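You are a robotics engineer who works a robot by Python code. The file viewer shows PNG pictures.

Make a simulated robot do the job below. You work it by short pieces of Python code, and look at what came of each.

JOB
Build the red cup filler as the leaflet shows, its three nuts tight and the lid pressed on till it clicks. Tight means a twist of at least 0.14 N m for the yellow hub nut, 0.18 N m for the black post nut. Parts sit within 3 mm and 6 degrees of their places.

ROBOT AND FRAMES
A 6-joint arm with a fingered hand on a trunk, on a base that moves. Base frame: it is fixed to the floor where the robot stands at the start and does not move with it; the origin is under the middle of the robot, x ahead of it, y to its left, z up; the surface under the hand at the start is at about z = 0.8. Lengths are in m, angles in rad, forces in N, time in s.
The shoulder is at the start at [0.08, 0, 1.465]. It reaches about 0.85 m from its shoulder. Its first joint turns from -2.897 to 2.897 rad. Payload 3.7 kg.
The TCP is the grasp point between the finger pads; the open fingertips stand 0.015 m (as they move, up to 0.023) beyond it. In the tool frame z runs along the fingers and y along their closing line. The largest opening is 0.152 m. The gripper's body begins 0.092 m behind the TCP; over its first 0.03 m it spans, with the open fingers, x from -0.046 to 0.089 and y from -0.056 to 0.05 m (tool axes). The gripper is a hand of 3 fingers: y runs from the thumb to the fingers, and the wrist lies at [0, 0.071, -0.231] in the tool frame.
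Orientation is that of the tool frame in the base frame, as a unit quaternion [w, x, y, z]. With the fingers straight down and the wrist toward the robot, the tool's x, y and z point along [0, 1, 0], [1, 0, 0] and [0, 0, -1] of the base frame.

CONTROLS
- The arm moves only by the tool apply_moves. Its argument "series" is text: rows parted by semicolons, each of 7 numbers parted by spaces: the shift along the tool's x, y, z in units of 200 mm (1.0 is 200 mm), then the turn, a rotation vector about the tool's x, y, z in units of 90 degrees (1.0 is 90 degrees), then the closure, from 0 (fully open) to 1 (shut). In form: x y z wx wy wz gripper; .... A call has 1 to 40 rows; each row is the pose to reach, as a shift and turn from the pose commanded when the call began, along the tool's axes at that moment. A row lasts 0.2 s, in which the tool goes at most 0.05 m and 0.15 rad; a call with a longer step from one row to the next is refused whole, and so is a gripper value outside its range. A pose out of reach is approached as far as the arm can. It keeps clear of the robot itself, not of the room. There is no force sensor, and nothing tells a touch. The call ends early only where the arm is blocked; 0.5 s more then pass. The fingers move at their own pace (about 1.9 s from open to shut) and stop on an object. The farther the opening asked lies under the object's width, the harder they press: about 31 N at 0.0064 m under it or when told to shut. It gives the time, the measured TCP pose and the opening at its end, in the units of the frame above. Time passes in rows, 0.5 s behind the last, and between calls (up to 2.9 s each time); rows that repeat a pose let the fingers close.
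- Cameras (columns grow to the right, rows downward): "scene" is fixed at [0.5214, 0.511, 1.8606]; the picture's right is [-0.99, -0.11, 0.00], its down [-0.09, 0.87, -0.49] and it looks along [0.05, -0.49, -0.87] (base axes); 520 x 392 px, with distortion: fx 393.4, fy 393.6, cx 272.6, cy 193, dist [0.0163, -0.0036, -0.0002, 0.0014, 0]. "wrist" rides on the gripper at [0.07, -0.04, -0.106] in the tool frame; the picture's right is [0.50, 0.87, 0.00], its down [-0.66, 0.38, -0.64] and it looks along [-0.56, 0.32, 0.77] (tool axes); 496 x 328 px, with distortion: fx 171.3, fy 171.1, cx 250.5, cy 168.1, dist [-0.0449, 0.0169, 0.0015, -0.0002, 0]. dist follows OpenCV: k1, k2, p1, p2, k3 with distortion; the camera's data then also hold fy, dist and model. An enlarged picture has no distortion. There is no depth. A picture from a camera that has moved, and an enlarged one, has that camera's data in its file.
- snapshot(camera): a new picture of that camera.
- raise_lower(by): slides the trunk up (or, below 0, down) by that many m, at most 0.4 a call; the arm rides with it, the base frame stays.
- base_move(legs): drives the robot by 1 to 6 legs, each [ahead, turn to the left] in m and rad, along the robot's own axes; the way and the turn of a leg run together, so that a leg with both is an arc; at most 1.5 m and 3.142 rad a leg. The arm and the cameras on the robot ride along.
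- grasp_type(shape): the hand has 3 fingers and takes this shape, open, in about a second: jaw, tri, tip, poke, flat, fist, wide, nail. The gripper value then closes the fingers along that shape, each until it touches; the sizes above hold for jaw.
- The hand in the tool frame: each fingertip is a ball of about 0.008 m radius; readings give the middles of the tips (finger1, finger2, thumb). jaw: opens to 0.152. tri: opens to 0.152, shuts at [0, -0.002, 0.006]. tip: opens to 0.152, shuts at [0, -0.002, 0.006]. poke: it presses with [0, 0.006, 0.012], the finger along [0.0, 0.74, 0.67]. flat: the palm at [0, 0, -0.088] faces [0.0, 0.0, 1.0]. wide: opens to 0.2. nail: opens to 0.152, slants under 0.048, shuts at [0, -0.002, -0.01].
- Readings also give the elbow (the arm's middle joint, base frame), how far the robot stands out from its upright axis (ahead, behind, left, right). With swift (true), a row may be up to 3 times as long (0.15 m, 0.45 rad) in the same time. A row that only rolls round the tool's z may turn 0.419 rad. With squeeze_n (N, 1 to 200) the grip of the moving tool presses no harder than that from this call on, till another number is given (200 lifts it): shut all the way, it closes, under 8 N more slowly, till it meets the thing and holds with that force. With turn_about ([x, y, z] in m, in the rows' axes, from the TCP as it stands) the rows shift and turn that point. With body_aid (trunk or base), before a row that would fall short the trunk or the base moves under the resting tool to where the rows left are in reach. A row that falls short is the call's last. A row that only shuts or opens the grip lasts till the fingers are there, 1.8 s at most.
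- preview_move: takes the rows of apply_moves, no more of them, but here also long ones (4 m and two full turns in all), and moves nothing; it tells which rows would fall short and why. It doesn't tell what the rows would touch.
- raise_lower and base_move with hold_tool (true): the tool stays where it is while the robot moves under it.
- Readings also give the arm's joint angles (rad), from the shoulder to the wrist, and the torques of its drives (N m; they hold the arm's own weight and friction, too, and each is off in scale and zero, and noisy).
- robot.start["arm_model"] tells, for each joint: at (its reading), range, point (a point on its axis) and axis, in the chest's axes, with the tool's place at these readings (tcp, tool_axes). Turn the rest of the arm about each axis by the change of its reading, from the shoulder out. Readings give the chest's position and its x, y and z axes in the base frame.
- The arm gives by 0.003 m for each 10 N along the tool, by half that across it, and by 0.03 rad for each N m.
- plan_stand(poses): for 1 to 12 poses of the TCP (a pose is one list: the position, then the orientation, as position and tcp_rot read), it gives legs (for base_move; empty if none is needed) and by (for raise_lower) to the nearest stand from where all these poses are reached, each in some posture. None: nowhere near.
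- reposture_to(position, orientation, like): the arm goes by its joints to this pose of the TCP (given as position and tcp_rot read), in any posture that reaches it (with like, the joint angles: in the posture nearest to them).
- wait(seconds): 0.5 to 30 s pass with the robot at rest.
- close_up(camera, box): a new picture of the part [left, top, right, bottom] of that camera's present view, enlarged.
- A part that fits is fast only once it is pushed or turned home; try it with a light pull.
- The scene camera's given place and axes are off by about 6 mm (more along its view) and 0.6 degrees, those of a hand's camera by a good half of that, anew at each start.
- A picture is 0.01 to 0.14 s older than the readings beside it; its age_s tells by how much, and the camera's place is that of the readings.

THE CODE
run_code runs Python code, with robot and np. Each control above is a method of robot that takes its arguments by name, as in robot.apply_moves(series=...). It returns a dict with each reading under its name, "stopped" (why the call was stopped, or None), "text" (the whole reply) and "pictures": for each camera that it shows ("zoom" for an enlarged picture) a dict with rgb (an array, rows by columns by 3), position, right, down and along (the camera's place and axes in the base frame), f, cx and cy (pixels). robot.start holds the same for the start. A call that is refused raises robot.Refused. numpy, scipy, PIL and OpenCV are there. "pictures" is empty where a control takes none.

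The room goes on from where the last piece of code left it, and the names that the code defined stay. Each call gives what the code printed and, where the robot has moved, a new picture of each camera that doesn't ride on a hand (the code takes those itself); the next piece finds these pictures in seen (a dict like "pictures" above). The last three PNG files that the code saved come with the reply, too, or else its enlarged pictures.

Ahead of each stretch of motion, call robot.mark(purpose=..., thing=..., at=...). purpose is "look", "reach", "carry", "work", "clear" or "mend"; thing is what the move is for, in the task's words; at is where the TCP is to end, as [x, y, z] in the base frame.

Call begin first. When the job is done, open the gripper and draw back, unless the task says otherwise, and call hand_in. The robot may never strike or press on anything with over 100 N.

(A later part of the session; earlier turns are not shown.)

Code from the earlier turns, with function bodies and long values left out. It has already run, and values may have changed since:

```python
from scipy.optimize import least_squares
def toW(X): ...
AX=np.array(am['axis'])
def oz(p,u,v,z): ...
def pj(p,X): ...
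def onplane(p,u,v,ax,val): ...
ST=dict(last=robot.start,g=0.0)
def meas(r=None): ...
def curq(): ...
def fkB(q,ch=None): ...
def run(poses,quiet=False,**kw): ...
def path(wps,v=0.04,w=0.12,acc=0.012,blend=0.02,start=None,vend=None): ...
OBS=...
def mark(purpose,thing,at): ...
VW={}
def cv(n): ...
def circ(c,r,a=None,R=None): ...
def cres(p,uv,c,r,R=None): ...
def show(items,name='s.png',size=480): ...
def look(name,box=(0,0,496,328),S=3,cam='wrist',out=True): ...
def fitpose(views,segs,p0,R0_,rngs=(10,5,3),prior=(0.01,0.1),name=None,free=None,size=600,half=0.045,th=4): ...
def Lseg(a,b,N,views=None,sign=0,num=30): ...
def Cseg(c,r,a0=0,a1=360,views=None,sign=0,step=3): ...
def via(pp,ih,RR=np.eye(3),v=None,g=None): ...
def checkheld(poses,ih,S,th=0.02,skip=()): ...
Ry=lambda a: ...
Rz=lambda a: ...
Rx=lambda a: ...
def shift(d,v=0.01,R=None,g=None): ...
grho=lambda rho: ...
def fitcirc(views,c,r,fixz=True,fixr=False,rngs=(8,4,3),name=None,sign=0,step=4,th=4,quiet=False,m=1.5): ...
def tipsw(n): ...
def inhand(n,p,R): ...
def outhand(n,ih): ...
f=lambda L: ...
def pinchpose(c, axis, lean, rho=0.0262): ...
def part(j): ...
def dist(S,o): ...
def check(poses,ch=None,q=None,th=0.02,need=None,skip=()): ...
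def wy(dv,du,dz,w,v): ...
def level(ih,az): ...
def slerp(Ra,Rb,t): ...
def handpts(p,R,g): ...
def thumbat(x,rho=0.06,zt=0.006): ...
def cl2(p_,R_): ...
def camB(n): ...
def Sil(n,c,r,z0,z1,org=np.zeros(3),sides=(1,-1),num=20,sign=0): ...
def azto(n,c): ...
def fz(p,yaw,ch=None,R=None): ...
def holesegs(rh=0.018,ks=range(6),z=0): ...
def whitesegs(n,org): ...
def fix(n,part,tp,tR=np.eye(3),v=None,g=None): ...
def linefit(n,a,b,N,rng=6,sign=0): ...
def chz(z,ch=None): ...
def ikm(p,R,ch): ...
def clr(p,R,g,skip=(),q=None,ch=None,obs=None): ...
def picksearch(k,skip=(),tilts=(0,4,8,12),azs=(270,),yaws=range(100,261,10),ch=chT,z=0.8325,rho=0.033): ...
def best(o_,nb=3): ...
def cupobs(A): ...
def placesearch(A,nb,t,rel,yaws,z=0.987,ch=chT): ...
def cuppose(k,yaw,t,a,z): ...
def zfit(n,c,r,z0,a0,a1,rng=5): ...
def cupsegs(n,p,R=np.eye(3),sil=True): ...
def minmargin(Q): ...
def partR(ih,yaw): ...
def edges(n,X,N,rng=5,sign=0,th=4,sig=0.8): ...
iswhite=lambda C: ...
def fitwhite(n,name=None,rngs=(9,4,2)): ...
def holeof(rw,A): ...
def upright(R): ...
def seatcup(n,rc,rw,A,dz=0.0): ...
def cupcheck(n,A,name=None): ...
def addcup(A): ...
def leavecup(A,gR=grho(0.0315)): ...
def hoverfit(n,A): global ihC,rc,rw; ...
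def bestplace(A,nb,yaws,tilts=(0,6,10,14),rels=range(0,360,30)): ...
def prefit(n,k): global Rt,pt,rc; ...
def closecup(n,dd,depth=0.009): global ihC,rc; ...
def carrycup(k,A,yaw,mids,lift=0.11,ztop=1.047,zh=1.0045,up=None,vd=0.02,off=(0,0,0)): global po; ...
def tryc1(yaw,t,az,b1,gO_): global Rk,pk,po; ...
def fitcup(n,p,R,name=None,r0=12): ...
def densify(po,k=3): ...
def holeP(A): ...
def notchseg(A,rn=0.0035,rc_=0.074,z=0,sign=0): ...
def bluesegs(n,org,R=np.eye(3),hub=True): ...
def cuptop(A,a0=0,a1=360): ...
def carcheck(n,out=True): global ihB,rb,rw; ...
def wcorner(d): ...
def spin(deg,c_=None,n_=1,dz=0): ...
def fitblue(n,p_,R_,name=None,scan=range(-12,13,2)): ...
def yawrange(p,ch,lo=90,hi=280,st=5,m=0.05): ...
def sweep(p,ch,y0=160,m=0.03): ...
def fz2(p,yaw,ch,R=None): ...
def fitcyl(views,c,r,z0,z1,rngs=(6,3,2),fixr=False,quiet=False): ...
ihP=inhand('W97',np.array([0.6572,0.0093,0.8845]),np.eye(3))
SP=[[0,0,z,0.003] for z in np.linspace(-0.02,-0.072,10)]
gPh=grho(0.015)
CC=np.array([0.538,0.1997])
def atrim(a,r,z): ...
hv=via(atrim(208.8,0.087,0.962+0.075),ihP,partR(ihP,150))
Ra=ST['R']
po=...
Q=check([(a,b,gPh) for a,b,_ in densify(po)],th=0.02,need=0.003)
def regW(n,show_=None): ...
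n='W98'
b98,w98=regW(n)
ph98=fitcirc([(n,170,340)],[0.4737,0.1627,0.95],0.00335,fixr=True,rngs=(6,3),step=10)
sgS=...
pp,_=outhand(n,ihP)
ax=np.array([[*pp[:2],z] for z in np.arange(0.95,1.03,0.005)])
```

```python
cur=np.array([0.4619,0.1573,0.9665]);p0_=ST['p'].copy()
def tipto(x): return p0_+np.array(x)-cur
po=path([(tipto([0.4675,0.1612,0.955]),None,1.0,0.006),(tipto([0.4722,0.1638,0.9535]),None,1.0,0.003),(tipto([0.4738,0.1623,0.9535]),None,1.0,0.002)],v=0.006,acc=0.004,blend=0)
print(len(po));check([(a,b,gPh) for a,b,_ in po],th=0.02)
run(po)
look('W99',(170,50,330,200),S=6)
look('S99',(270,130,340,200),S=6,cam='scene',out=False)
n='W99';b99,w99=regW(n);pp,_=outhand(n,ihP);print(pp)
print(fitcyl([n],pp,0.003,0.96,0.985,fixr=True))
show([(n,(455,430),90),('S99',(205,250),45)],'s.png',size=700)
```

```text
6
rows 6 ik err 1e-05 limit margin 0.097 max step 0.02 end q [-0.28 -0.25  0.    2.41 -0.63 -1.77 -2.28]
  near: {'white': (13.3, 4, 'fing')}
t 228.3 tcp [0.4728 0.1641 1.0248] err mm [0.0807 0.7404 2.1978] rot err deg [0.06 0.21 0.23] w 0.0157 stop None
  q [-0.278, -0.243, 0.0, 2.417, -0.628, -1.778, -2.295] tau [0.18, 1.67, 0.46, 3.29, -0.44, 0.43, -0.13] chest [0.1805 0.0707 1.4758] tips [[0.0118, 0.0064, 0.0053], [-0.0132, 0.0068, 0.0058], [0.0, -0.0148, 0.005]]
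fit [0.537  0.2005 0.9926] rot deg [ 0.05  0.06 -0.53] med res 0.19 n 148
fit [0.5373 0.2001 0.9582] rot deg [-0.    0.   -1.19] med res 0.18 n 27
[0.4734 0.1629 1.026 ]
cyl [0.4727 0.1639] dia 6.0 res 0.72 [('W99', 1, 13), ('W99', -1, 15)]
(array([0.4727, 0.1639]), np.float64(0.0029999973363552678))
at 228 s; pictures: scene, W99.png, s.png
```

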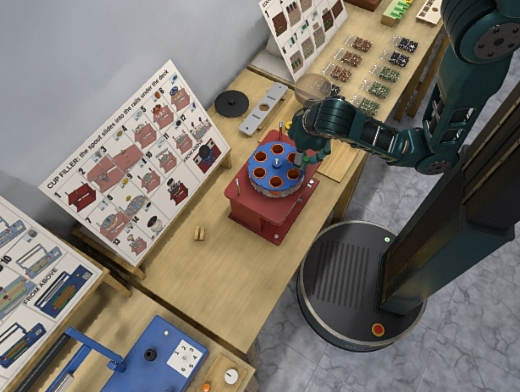

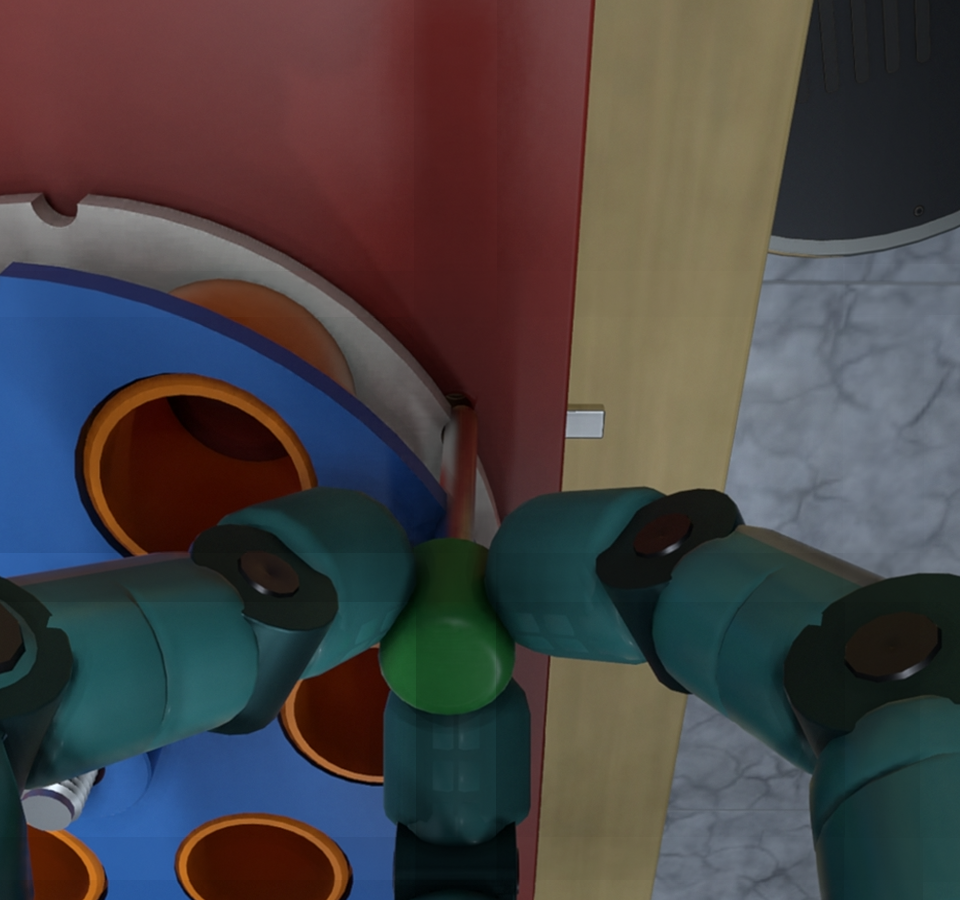

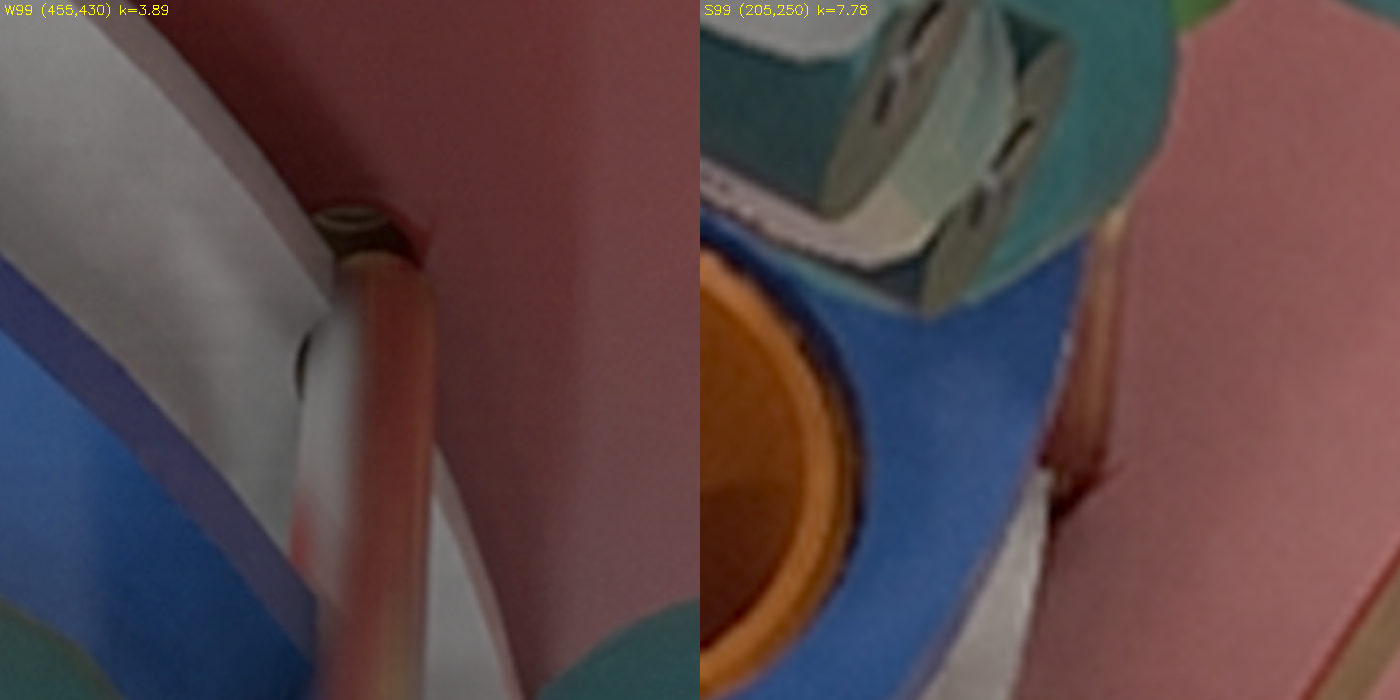

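```python
p0_=ST['p'].copy();R_=ST['R']
mark('work','green pin',p0_+[0,0,-0.014])
run([(p0_+[0.0008,-0.0012,0],R_,1.0),(p0_+[0.0008,-0.0012,-0.002],R_,1.0),(p0_+[0.0008,-0.0012,-0.0045],R_,1.0),(p0_+[0.0006,-0.0008,-0.0075],R_,1.0)])
look('W100',(170,50,330,200),S=6,out=False)
look('S100',(270,130,340,200),S=6,cam='scene',out=False)
n='W100';b99,w99=regW(n);pp,_=outhand(n,ihP);print(pp)
show([(n,(455,540),200),('S100',(205,250),45)],'s.png',size=700)
```

```text
t 229.5 tcp [0.4742 0.1635 1.0199] err mm [0.8503 0.9623 4.7978] rot err deg [ 0.13 -0.04  0.23] w 0.0151 stop None
  q [-0.271, -0.25, 0.0, 2.4, -0.623, -1.751, -2.285] tau [-0.42, 0.13, 0.32, 2.23, -0.27, 0.22, -0.12] chest [0.1817 0.0715 1.4763] tips [[0.0082, 0.0048, 0.0039], [-0.0098, 0.0064, 0.0041], [0.0002, -0.0137, 0.0044]]
fit [0.5377 0.2003 0.9929] rot deg [0.06 0.23 0.54] med res 0.18 n 138
fit [0.5373 0.1999 0.9586] rot deg [-0.    0.   -0.38] med res 0.1 n 30
[0.4754 0.1622 1.0211]
at 230 s; pictures: scene, s.png
```

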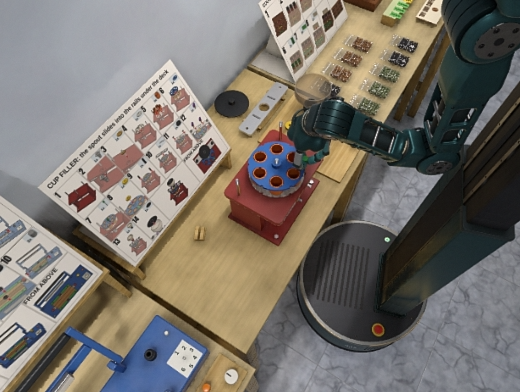

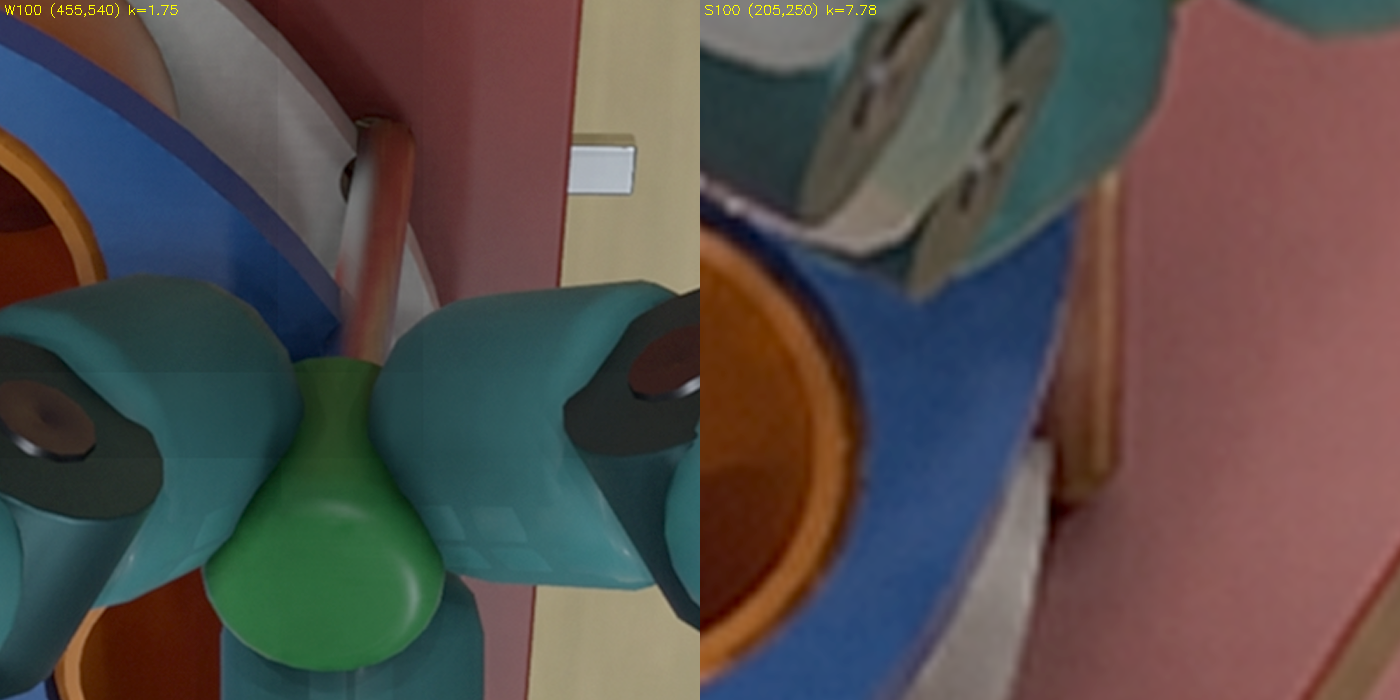

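```python
p0_=ST['p'].copy()
mark('mend','green pin',p0_+[0,0,0.007])
run([(p0_+[-0.0005,-0.0002,0.004],R_,1.0),(p0_+[-0.0015,-0.0004,0.0075],R_,1.0)])
look('W101',(170,50,330,200),S=6,out=False)
look('S101',(270,130,340,200),S=6,cam='scene',out=False)
n='W101';b99,w99=regW(n);pp,_=outhand(n,ihP);print(pp)
show([(n,(455,540),200),('S101',(215,215),80)],'s.png',size=700)
```

```text
t 230.2 tcp [0.473  0.1619 1.0248] err mm [ 1.2277 -0.2594  2.1978] rot err deg [-0.17  0.3   0.23] w 0.0144 stop None
  q [-0.271, -0.246, 0.0, 2.419, -0.625, -1.773, -2.299] tau [-0.48, 2.03, -0.02, 3.09, -0.49, 0.36, -0.14] chest [0.1815 0.071  1.4773] tips [[0.0082, 0.0048, 0.0039], [-0.0098, 0.0064, 0.0041], [0.0002, -0.0137, 0.0044]]
fit [0.5375 0.1997 0.9948] rot deg [2.1  0.02 1.02] med res 0.33 n 104
fit [0.5374 0.1991 0.9586] rot deg [ 0.   -0.   -0.11] med res 0.07 n 35
[0.4737 0.1604 1.0257]
at 230 s; pictures: scene, s.png
```

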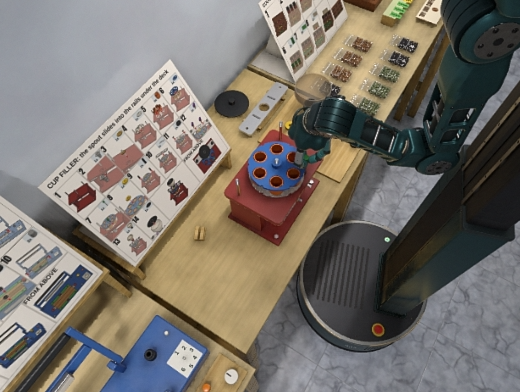

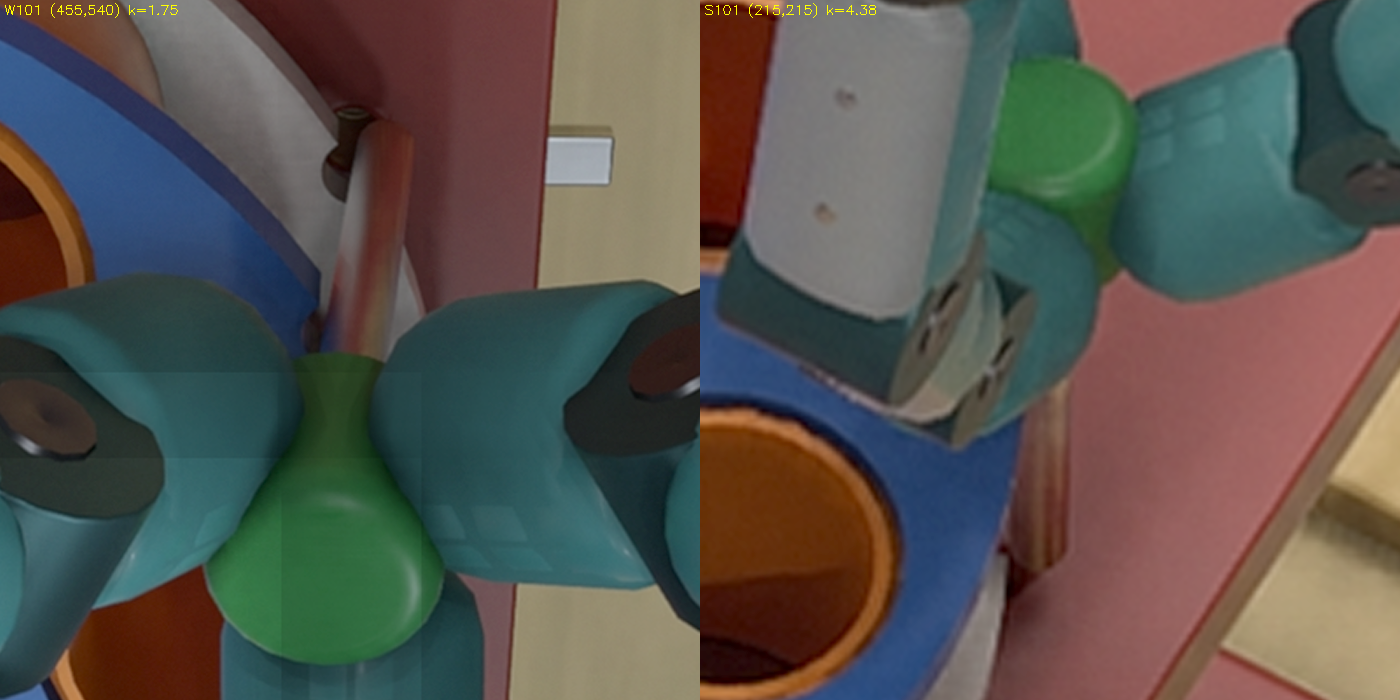

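```python
def rod(n,p,R,r,z0,z1,sides=(1,-1),num=20):
    d=R.T@(camB(n)-p);L=np.linalg.norm(d[:2]);a=np.arctan2(d[1],d[0]);b=np.arccos(r/L);out=[]
    for s in sides:
        N=np.array([np.cos(a+s*b),np.sin(a+s*b),0]);out.append(Lseg(r*N+[0,0,z0],r*N+[0,0,z1],N,views=[n],num=num))
    return out
def pinsegs(nw,ns,p,R):
    d=R.T@(camB(nw)-p);az=np.degrees(np.arctan2(d[1],d[0]))
    sg=rod(nw,p,R,0.003,-0.068,-0.04)+[Cseg([0,0,-0.0016],0.0085,az+115,az+245,views=[nw],step=4),Cseg([0,0,-0.0175],0.0088,az-35,az+35,views=[nw],step=4),Cseg([0,0,-0.0722],0.0027,az-50,az+50,views=[nw],step=10)]
    if ns:
        d=R.T@(camB(ns)-p);a2=np.degrees(np.arctan2(d[1],d[0]))
        sg+=rod(ns,p,R,0.003,-0.069,-0.055)+[Cseg([0,0,-0.0722],0.0027,a2-50,a2+50,views=[ns],step=10)]
    return sg
# calibrate on the upright picture first
p_=np.array([0.4619,0.1575,1.0394]);R_0=np.eye(3)
r98=fitpose(['W98','S98'],pinsegs('W98','S98',p_,R_0),p_,R_0,rngs=(5,3,2),prior=(0.001,0.001,0.001,0.03,0.03,0.001))
print('tip',r98[0]+r98[1]@[0,0,-0.073])
p_=np.array([0.4746,0.1606,1.0266]);R_0=Ry(3.5)@Rx(0.8)
r101=fitpose(['W101','S101'],pinsegs('W101','S101',p_,R_0),p_,R_0,rngs=(6,3,2),prior=(0.001,0.001,0.001,0.03,0.03,0.001),name='fp.png',half=0.07)
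print('tip',r101[0]+r101[1]@[0,0,-0.073])
bS=fitpose(['S101'],sgS,np.array([0.5375,0.1995,0.9932]),Rz(1),rngs=(5,3,2),prior=(0.002,0.002,0.0001,0.001,0.001,0.05))
print(fitcirc([('W101',230,340)],[0.4737,0.1622,0.95],0.00335,fixr=True,rngs=(5,3),step=8))
```

```text
fit [0.4624 0.1576 1.0393] rot deg [-0.19  0.62 -0.  ] med res 0.23 n 88
tip [0.4616 0.1574 0.9663]
fit [0.4748 0.1598 1.027 ] rot deg [ 0.67  3.79 -0.03] med res 0.2 n 88
tip [0.47   0.1606 0.9542]
fit [0.5379 0.1993 0.9932] rot deg [0.07 0.01 0.56] med res 0.15 n 254
circ [0.4745 0.1632 0.95  ] dia 6.7 res 0.29 n 6
(array([0.4745, 0.1632, 0.95  ]), 0.00335)
at 230 s; pictures: fp.png
```

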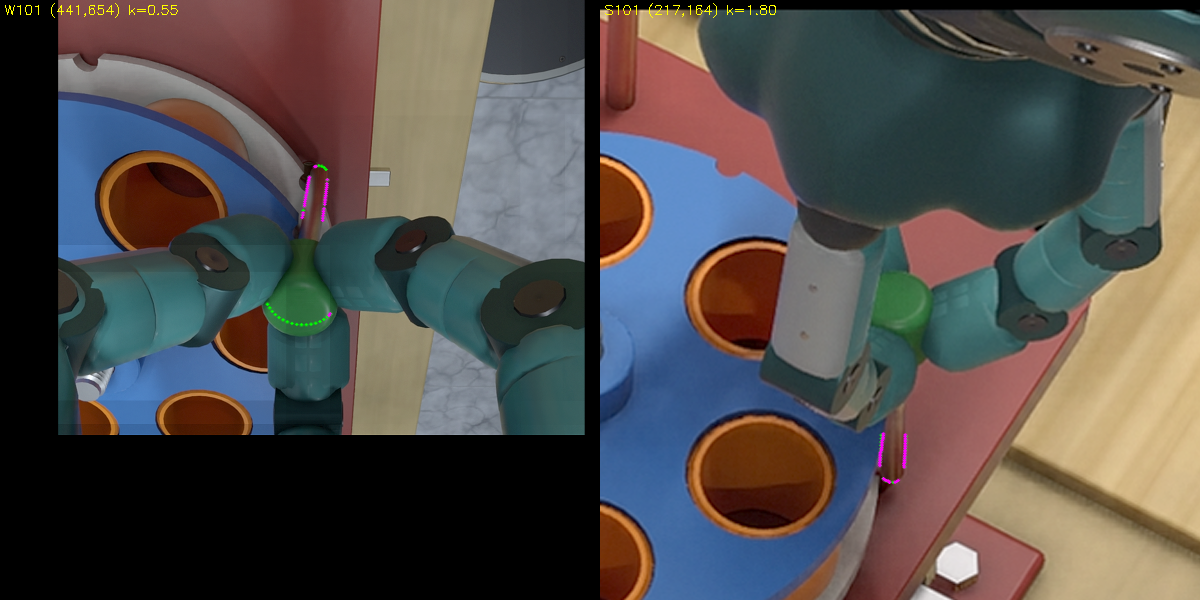

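```python
def pinsegs(nw,ns,p,R):
    d=R.T@(camB(nw)-p);az=np.degrees(np.arctan2(d[1],d[0]))
    sg=rod(nw,p,R,0.003,-0.07,-0.042)+[Cseg([0,0,-0.0012],0.0087,az+125,az+235,views=[nw],step=4),Cseg([0,0,-0.0178],0.0089,az-30,az+30,views=[nw],step=4),Cseg([0,0,-0.0742],0.0027,az-50,az+50,views=[nw],step=10)]
    if ns:
        d=R.T@(camB(ns)-p);a2=np.degrees(np.arctan2(d[1],d[0]))
        sg+=rod(ns,p,R,0.003,-0.071,-0.057)+[Cseg([0,0,-0.0742],0.0027,a2-50,a2+50,views=[ns],step=10)]
    return sg
p_=np.array([0.4622,0.158,1.0418]);R_0=np.eye(3)
r98=fitpose(['W98','S98'],pinsegs('W98','S98',p_,R_0),p_,R_0,rngs=(8,3,2),prior=(0.001,0.001,0.001,0.03,0.03,0.001))
print('tip',r98[0]+r98[1]@[0,0,-0.075],inhand('W98',*r98)[0])
p_=np.array([0.4748,0.1606,1.0293]);R_0=Ry(3.6)
r101=fitpose(['W101','S101'],pinsegs('W101','S101',p_,R_0),p_,R_0,rngs=(8,3,2),prior=(0.001,0.001,0.001,0.03,0.03,0.001),name='fp.png',half=0.04)
print('tip',r101[0]+r101[1]@[0,0,-0.075],inhand('W101',*r101)[0])
hole=w99[0]+np.array([-0.0639,-0.0368,-0.0086]);print(hole)
show([('W101',(460,420),60,[circ(hole,0.00335)])],'s.png',size=600)
```

```text
fit [0.4624 0.1594 1.0411] rot deg [-1.62  0.63 -0.  ] med res 0.31 n 130
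tip [0.4616 0.1573 0.9662] [-0.0016 -0.0007 -0.0032]
fit [0.4753 0.1615 1.029 ] rot deg [-0.77  4.08 -0.02] med res 0.14 n 119
tip [0.4699 0.1605 0.9542] [-0.0018 -0.0019 -0.0047]
[0.4735 0.1623 0.95  ]
at 230 s; pictures: fp.png, s.png
```

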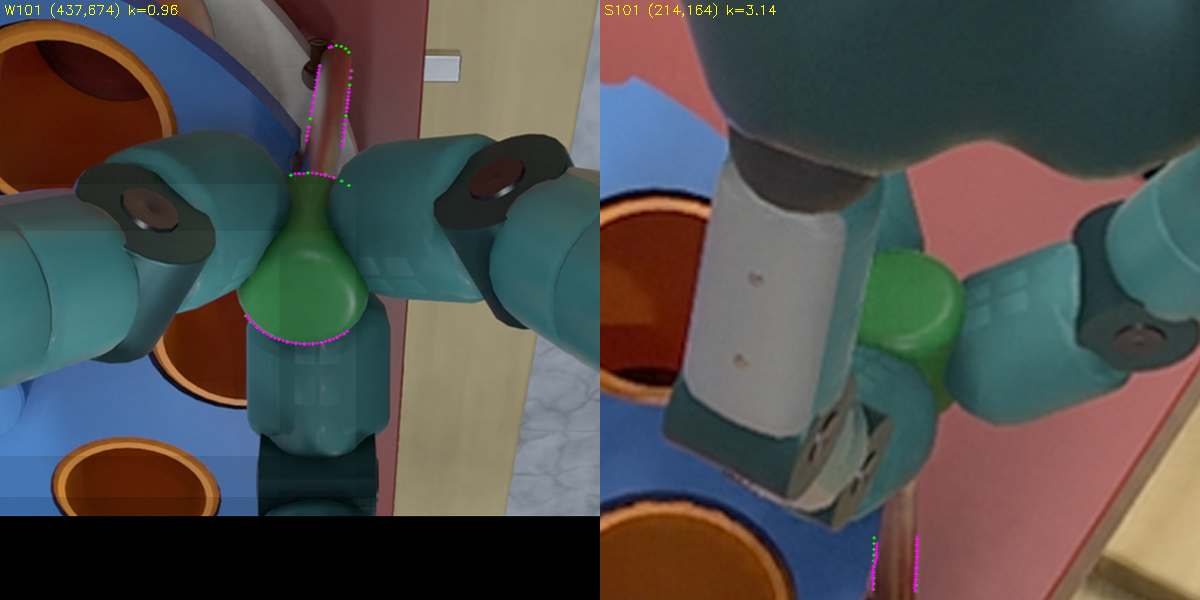

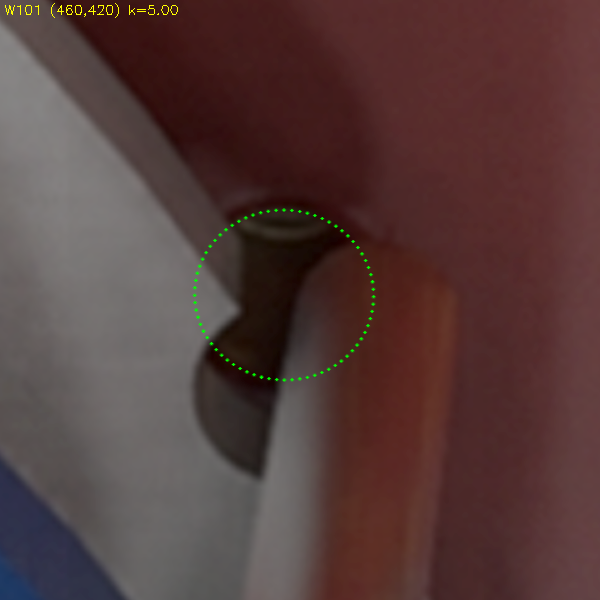

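```python
Rt_=Ry(-0.4)@Rx(-0.3)
tipT=np.array([0.4733,0.1621,0.9528])
tg=fix('W101',r101,tipT+Rt_@[0,0,0.075],Rt_)
po=path([(tg[0],tg[1],1.0,0.003)],v=0.003,w=0.03)
Q=check([(a,b,gPh) for a,b,_ in po],th=0.02);print(len(po),minmargin(Q))
assert minmargin(Q)>0.01
run(po)
def pinlook(k,pr):
    global rpin,ihP
    nw,ns='W%d'%k,'S%d'%k
    look(nw,(170,50,330,200),S=6,out=False);look(ns,(270,130,340,200),S=6,cam='scene',out=False)
    p_,R_=outhand(nw,pr)
    rpin=fitpose([nw],pinsegs(nw,None,p_,R_),p_,R_,rngs=(6,3,2),prior=(0.0005,0.0005,0.001,0.02,0.02,0.001))
    ihP=inhand(nw,*rpin);print('tip',rpin[0]+rpin[1]@[0,0,-0.075],ihP[0])
    w=fitpose([nw],[Cseg([0,0,0],0.074,214,266,step=1,sign=1),notchseg(270,sign=1)],np.r_[0.5374,0.1994,0.9586],Rz(0),rngs=(7,3,2),prior=(0.001,0.001,0.0003,0.001,0.001,0.01))
    print('hole',w[0]+np.array([-0.0639,-0.0368,-0.0086]))
    show([(nw,(455,540),200),(nw,(457,410),50),(ns,(205,240),55)],'s.png',size=520)
pinlook(102,inhand('W101',*r101))
```

```text
Traceback (most recent call last):
  File "code14", line 65, in ikpath
    q2,e=ikB(p,R,ch,q);step=max(step,np.abs(q2-q).max());q=q2;Q.append(q);worst=max(worst,e)
         ~~~^^^^^^^^^^
  File "code9", line 37, in ikB
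    return ik(ch[1].T@(np.asarray(p)-ch[0]),ch[1].T@R,qi,**k)
  File "code9", line 20, in ik
    pp,RR,ps,ax=fk(q,True)
                ~~^^^^^^^^
  File "code9", line 14, in fk
    Ri=rod(AX[i],q[i]-q0[i]);t=t+R@(PT[i]-Ri@PT[i]);R=R@Ri
TypeError: rod() missing 4 required positional arguments: 'R', 'r', 'z0', and 'z1'
at 230 s; pictures: none, as the robot has not moved
```

```python
rodsil=rod
def rod(a,t):
    K=np.array([[0,-a[2],a[1]],[a[2],0,-a[0]],[-a[1],a[0],0]]);return np.eye(3)+np.sin(t)*K+(1-np.cos(t))*K@K
print(np.linalg.norm(AX,axis=1), fkB(curq())[0], meas()[0]); assert np.linalg.norm(fkB(curq())[0]-meas()[0])<0.006
def pinsegs(nw,ns,p,R):
    d=R.T@(camB(nw)-p);az=np.degrees(np.arctan2(d[1],d[0]))
    return rodsil(nw,p,R,0.003,-0.066,-0.042)+[Cseg([0,0,-0.0012],0.0087,az+125,az+235,views=[nw],step=4),Cseg([0,0,-0.0178],0.0089,az-30,az+30,views=[nw],step=4),Cseg([0,0,-0.0742],0.0027,az-50,az+50,views=[nw],step=10)]
Q=check([(a,b,gPh) for a,b,_ in po],th=0.02);print(len(po),minmargin(Q))
assert minmargin(Q)>0.01
run(po)
def pinlook(k,pr):
    global rpin,ihP
    nw,ns='W%d'%k,'S%d'%k
    look(nw,(170,50,330,200),S=6,out=False);look(ns,(270,130,340,200),S=6,cam='scene',out=False)
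    p_,R_=outhand(nw,pr)
    rpin=fitpose([nw],pinsegs(nw,None,p_,R_),p_,R_,rngs=(6,3,2),prior=(0.0005,0.0005,0.001,0.02,0.02,0.001))
    ihP=inhand(nw,*rpin);print('tip',rpin[0]+rpin[1]@[0,0,-0.075],ihP[0])
    w=fitpose([nw],[Cseg([0,0,0],0.074,214,266,step=1,sign=1),notchseg(270,sign=1)],np.r_[0.5374,0.1994,0.9586],Rz(0),rngs=(7,3,2),prior=(0.001,0.001,0.0003,0.001,0.001,0.01))
    print('hole',w[0]+np.array([-0.0639,-0.0368,-0.0086]))
    show([(nw,(455,540),200),(nw,(470,415),50),(ns,(205,240),55)],'s.png',size=520)
pinlook(102,inhand('W101',*r101))
```

```text
[1. 1. 0. 1. 1. 1. 1.] [0.473  0.1621 1.0263] [0.473  0.1619 1.0248]
rows 3 ik err 0.0 limit margin 0.134 max step 0.05 end q [-0.34 -0.32  0.    2.43 -0.68 -1.69 -2.18]
  near: {'white': (12.1, 2, 'fing')}
3 0.13420803258218283
t 231.1 tcp [0.4703 0.1634 1.0235] err mm [0.5937 0.2261 2.2452] rot err deg [-0.13  0.13  0.12] w 0.0144 stop None
  q [-0.335, -0.311, 0.0, 2.442, -0.677, -1.705, -2.204] tau [-0.36, 1.18, 0.03, 2.46, -0.51, 0.51, -0.06] chest [0.1813 0.0709 1.4773] tips [[0.0082, 0.0048, 0.0039], [-0.0098, 0.0064, 0.0041], [0.0002, -0.0137, 0.0044]]
fit [0.4723 0.1642 1.0276] rot deg [-0.53 -0.23 -0.12] med res 0.14 n 79
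tip [0.4726 0.1635 0.9526] [-0.0019 -0.0019 -0.0045]
fit [0.5371 0.2001 0.9586] rot deg [-0.   -0.   -0.12] med res 0.12 n 19
hole [0.4732 0.1633 0.95  ]
at 231 s; pictures: scene, s.png
```

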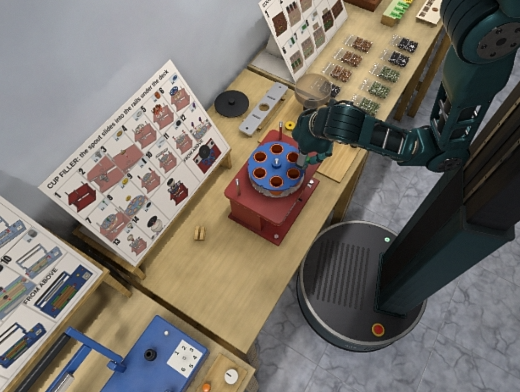

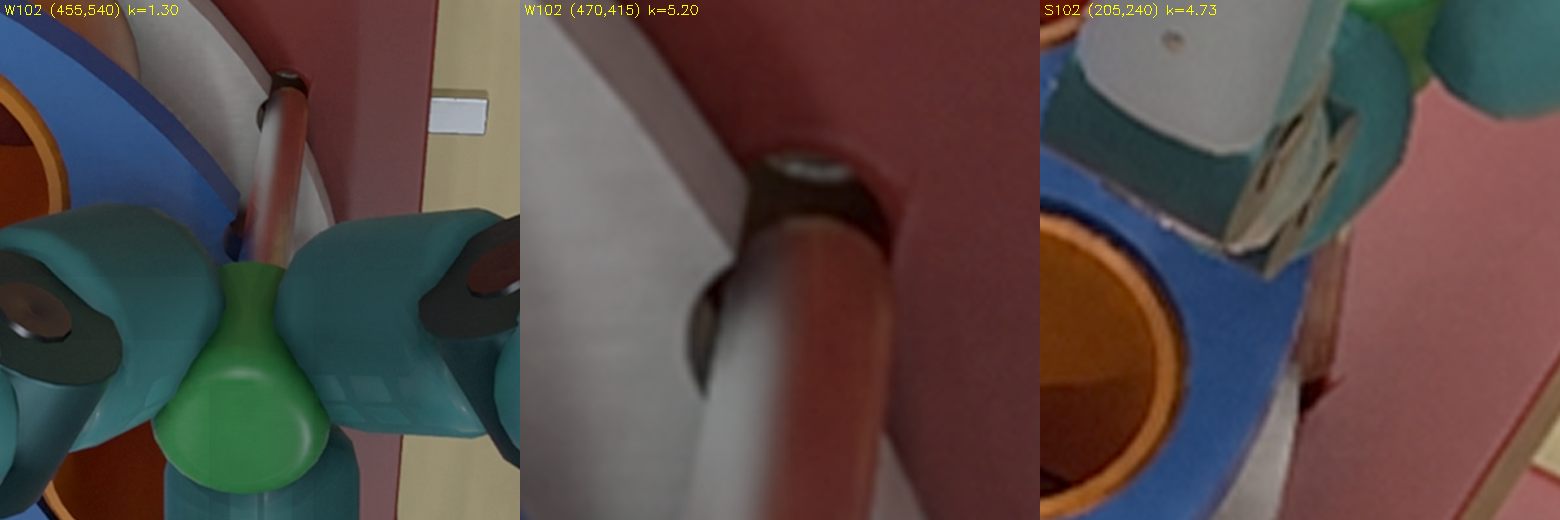

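```python
p0_=ST['p'].copy();R_=ST['R']
mark('work','green pin',p0_+[0,0,-0.016])
run([(p0_+[0.0005,-0.0004,-0.001],R_,1.0),(p0_+[0.0005,-0.0004,-0.003],R_,1.0),(p0_+[0.0005,-0.0004,-0.005],R_,1.0),(p0_+[0.0005,-0.0004,-0.007],R_,1.0)])
pinlook(103,ihP)
```

```text
t 232.4 tcp [0.47   0.1618 1.0179] err mm [-0.1769 -0.9317  3.6452] rot err deg [0.03 0.13 0.12] w 0.0144 stop None
  q [-0.33, -0.323, 0.0, 2.423, -0.672, -1.677, -2.189] tau [-0.01, 0.39, 0.26, 2.93, -0.51, 0.49, -0.13] chest [0.1812 0.071  1.4773] tips [[0.0082, 0.0048, 0.0039], [-0.0098, 0.0064, 0.0041], [0.0002, -0.0137, 0.0044]]
fit [0.472  0.1618 1.0215] rot deg [ 0.31 -0.71 -0.06] med res 0.17 n 76
tip [0.4729 0.1623 0.9465] [-0.0019 -0.0018 -0.0043]
fit [0.5371 0.199  0.9586] rot deg [ 0.   -0.   -0.12] med res 0.08 n 19
hole [0.4732 0.1622 0.95  ]
at 232 s; pictures: scene, s.png
```

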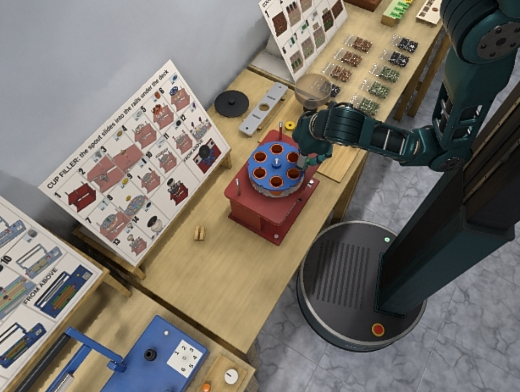

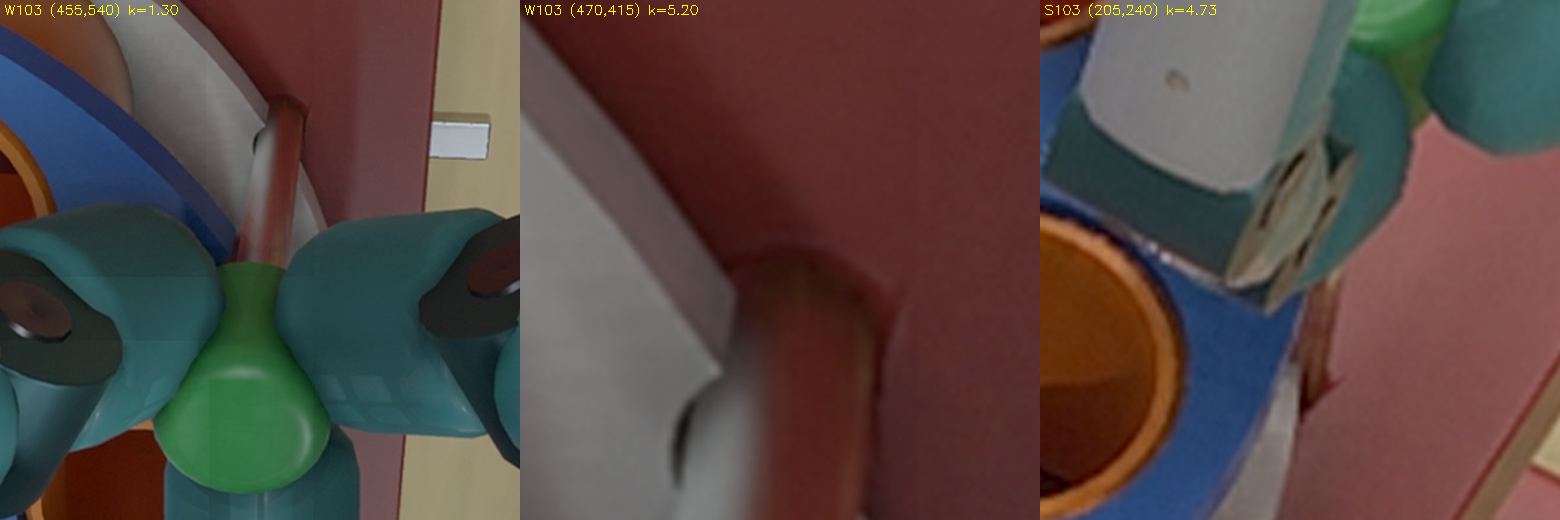

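```python
run(path([shift([0.001,0.0004,-0.0102],0.004)],v=0.004))
pinlook(104,ihP)
```

```text
t 233.4 tcp [0.4728 0.1629 1.0068] err mm [ 1.6296 -0.2528  2.7452] rot err deg [-0.12  0.46  0.23] w 0.0149 stop None
  q [-0.328, -0.328, 0.0, 2.384, -0.67, -1.644, -2.162] tau [0.35, 0.41, 0.15, 3.21, -0.47, 0.56, -0.07] chest [0.1813 0.0711 1.4773] tips [[0.0082, 0.0048, 0.0039], [-0.0098, 0.0064, 0.0041], [0.0002, -0.0137, 0.0044]]
fit [0.4743 0.163  1.0116] rot deg [ 0.44  0.41 -0.15] med res 0.18 n 66
tip [0.4737 0.1636 0.9366] [-0.0018 -0.0019 -0.0047]
fit [0.5373 0.1991 0.9586] rot deg [ 0.   -0.   -0.05] med res 0.14 n 19
hole [0.4734 0.1623 0.95  ]
at 233 s; pictures: scene, s.png
```

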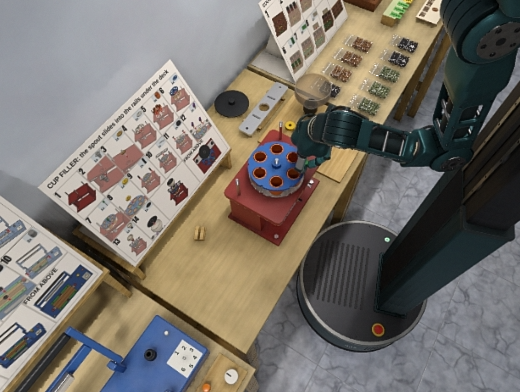

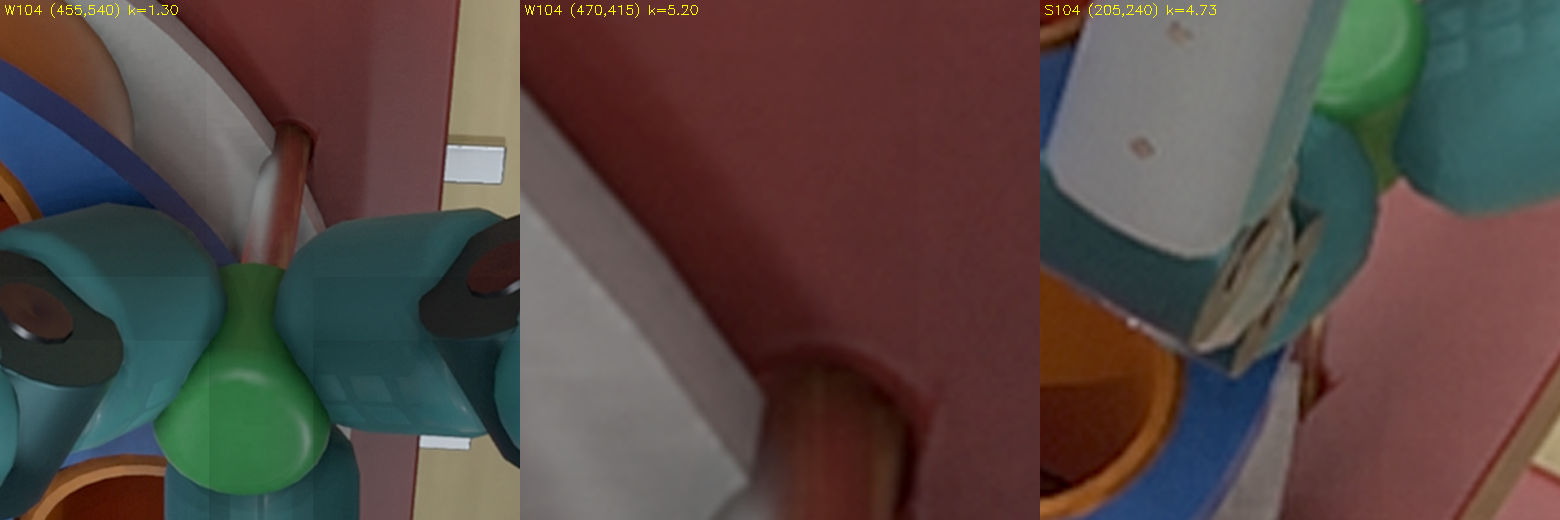

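```python
mark('clear','green pin',ST['p']+[0,0,0.04])
gN=grho(0.029)
run([(ST['p'],ST['R'],gN)]*2,squeeze_n=10)
```

```text
t 235.0 tcp [0.4722 0.1623 1.0084] err mm [ 1.0296 -0.8612  4.3452] rot err deg [0.03 0.13 0.23] w 0.042 stop None
  q [-0.328, -0.328, 0.0, 2.388, -0.668, -1.644, -2.164] tau [0.23, 0.23, -0.05, 2.78, -0.34, 0.42, -0.09] chest [0.1812 0.0709 1.4773] tips [[0.0248, 0.016, 0.006], [-0.0253, 0.0151, 0.0057], [-0.0008, -0.0282, 0.006]]
at 235 s; pictures: scene
```

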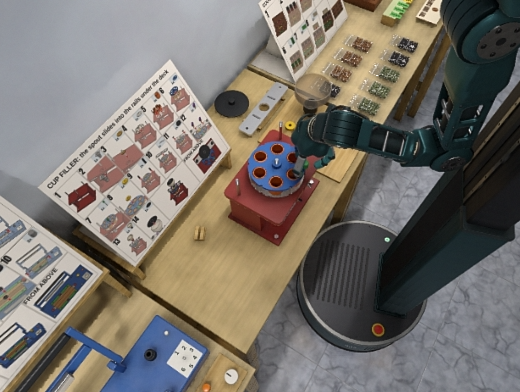

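```python
pinlook(105,ihP)
n='S78';c_=np.array([0.6326,-0.052]);az=azto(n,c_)
print('ynut bottom',zfit(n,c_,0.0165,0.811,az-50,az+50,8),'top',zfit(n,c_,0.016,0.823,az+130,az+230,4))
print(fitcirc(['W96','W1','S78','W2'],[0.6326,-0.052,0.823],0.0053,fixz=False,rngs=(6,3)))
show([('W105',(455,540),200),('S78',(540,398),45),('W1',[0.6326,-0.052,0.82],0.025),('W0',[0.6326,-0.052,0.82],0.025),('W0',[0.4206,-0.098,0.82],0.025),('S78',(927,502),45)],'s.png',size=450)
```

```text
fit [0.473  0.1626 1.0121] rot deg [ 2.93 -1.12 -0.08] med res 0.16 n 74
tip [0.4745 0.1664 0.9372] [-0.001  -0.0003 -0.0039]
fit [0.5374 0.1993 0.9586] rot deg [-0.   -0.   -0.01] med res 0.24 n 19
hole [0.4735 0.1625 0.95  ]
ynut bottom (np.float64(0.8083), np.float64(1.09), 34) top (np.float64(0.823), np.float64(0.22), 34)
circ [ 0.6327 -0.0519  0.823 ] dia 10.74 res 0.38 n 342
(array([ 0.6327, -0.0519,  0.823 ]), np.float64(0.0053712215261954065))
at 235 s; pictures: s.png
```

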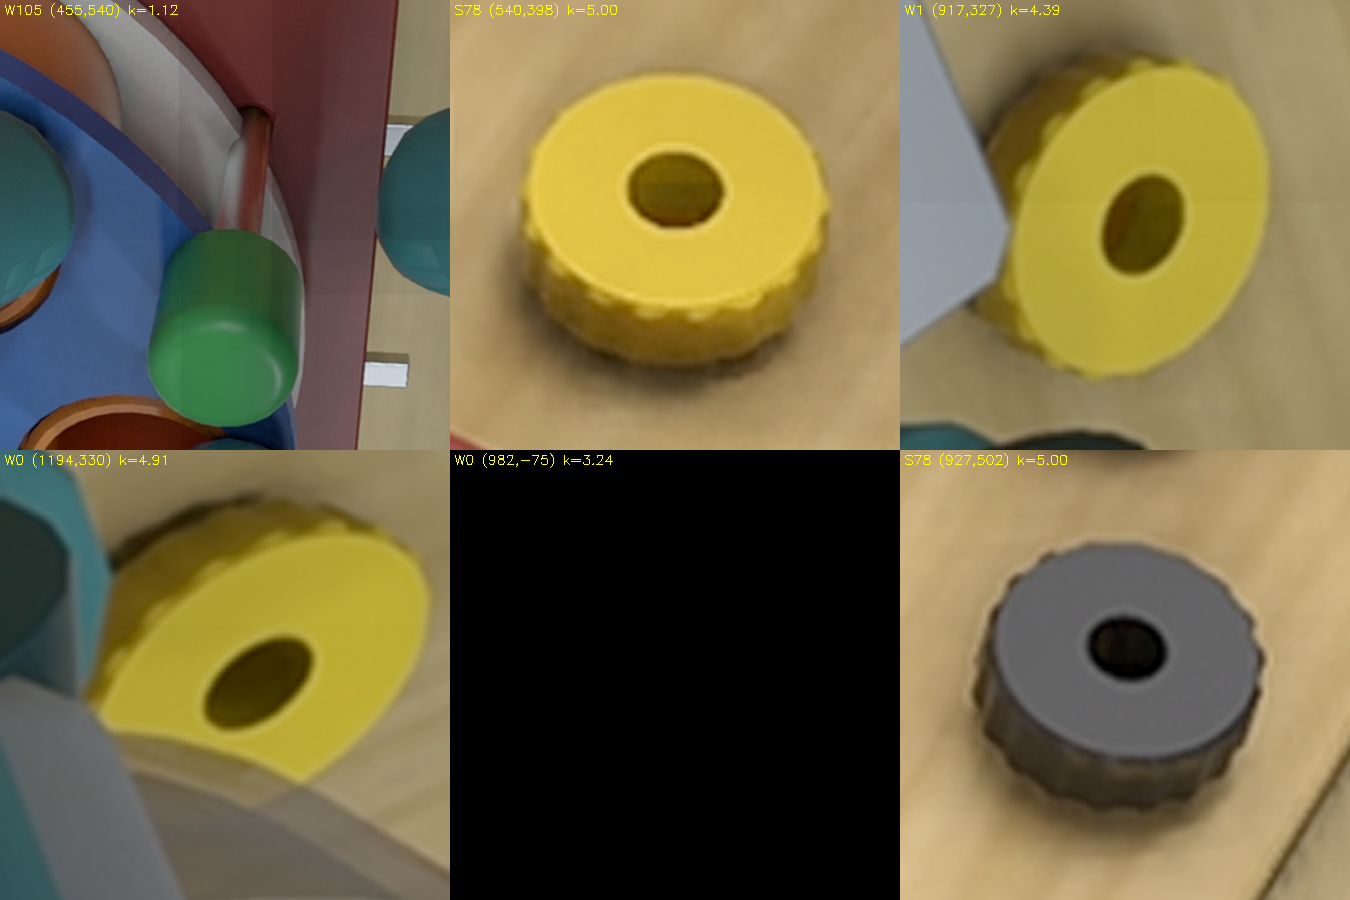

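```python
OBS['pinh']=('c',np.array([0.4736,0.1626]),0.009,0.95,1.012)
hc=np.array([0.605,-0.145,0.88])
look('S105',(285,65,345,125),S=6,cam='scene',out=False)
show([('S105',hc,0.08),('W0',hc,0.1),('W1',hc,0.1)],'s.png',size=650)
print([(k,VW[k]['cam']) for k in VW if 0<pj(cv(k),hc)[0][0]<VW[k]['rgb'].shape[1] and 0<pj(cv(k),hc)[0][1]<VW[k]['rgb'].shape[0] and (toW(hc)-cv(k)['position'])@cv(k)['along']>0])
```

```text
[('W0', 'wrist'), ('W1', 'wrist'), ('S1', 'scene'), ('A0', 'scene'), ('F0', 'scene'), ('W5', 'wrist'), ('W9', 'wrist'), ('W10', 'wrist'), ('S74', 'scene'), ('S78', 'scene'), ('S105', 'scene')]
at 235 s; pictures: s.png
```

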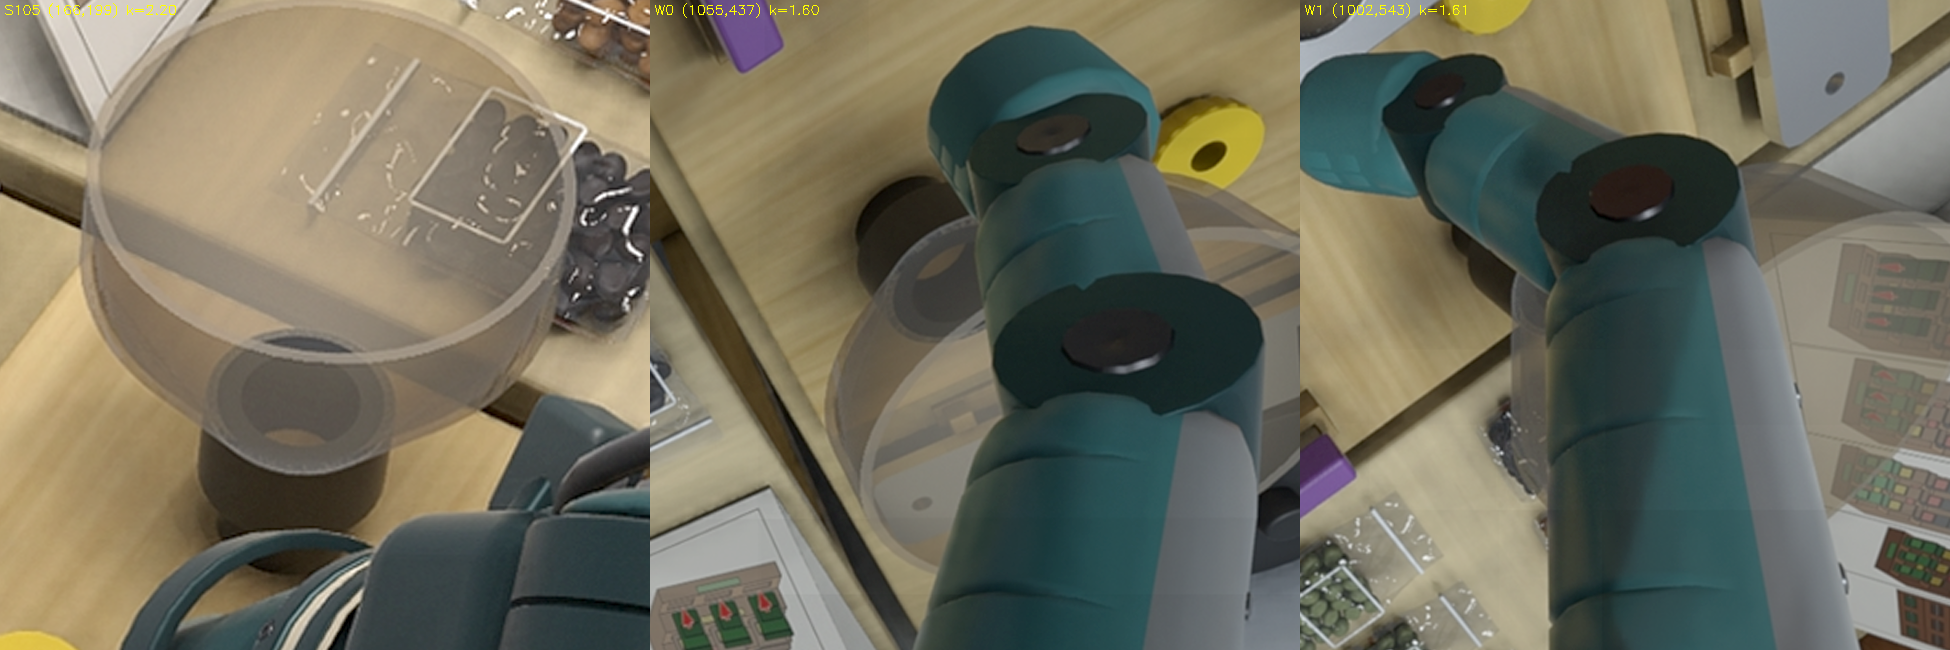

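```python
n='S78';az=azto(n,hc)
f0=oz(cv(n),657,318,0.8105);print(f0)
ft,rf=fitcirc([(n,az-80,az+80)],f0,0.017,rngs=(6,3,2))
def zrfit(n,c,r,z0,a0=0,a1=360,rng=5,sign=0):
    for rg in (rng,2):
        X=circ([c[0],c[1],z0],r,np.radians(np.arange(a0,a1,3)));e=edges(n,X,(X-[c[0],c[1],z0])/r,rng=rg,sign=sign,th=2)
        s=least_squares(lambda x:cres(cv(n),e,np.array([c[0],c[1],x[0]]),x[1]),[z0,r],x_scale=1e-3,loss='cauchy');z0,r=s.x
    return round(z0,4),round(r,4),np.median(np.abs(s.fun)).round(2),len(e)
rimc=onplane(cv(n),678,163,1,ft[1]);print(rimc)
print('rim',zrfit(n,ft,0.058,rimc[2]))
colc=onplane(cv(n),665,265,1,ft[1]);print('collar top',colc,zrfit(n,ft,0.023,colc[2]))
rim=fitcirc(['S78','S105','W0','W1'],[ft[0],ft[1],rimc[2]],0.058,fixz=False,rngs=(5,3,2),th=2,name='fp.png',m=1.2)
```

```text
[ 0.6068 -0.1403  0.8105]
circ [ 0.607  -0.1404  0.8105] dia 35.46 res 0.07 n 40
[ 0.6069 -0.1404  0.9331]
rim (np.float64(0.9346), np.float64(0.0578), np.float64(0.14), 112)
collar top [ 0.6064 -0.1404  0.8549] (np.float64(0.8544), np.float64(0.0226), np.float64(0.27), 78)
circ [ 0.6069 -0.1401  0.9348] dia 115.75 res 0.18 n 265
at 235 s; pictures: fp.png
```

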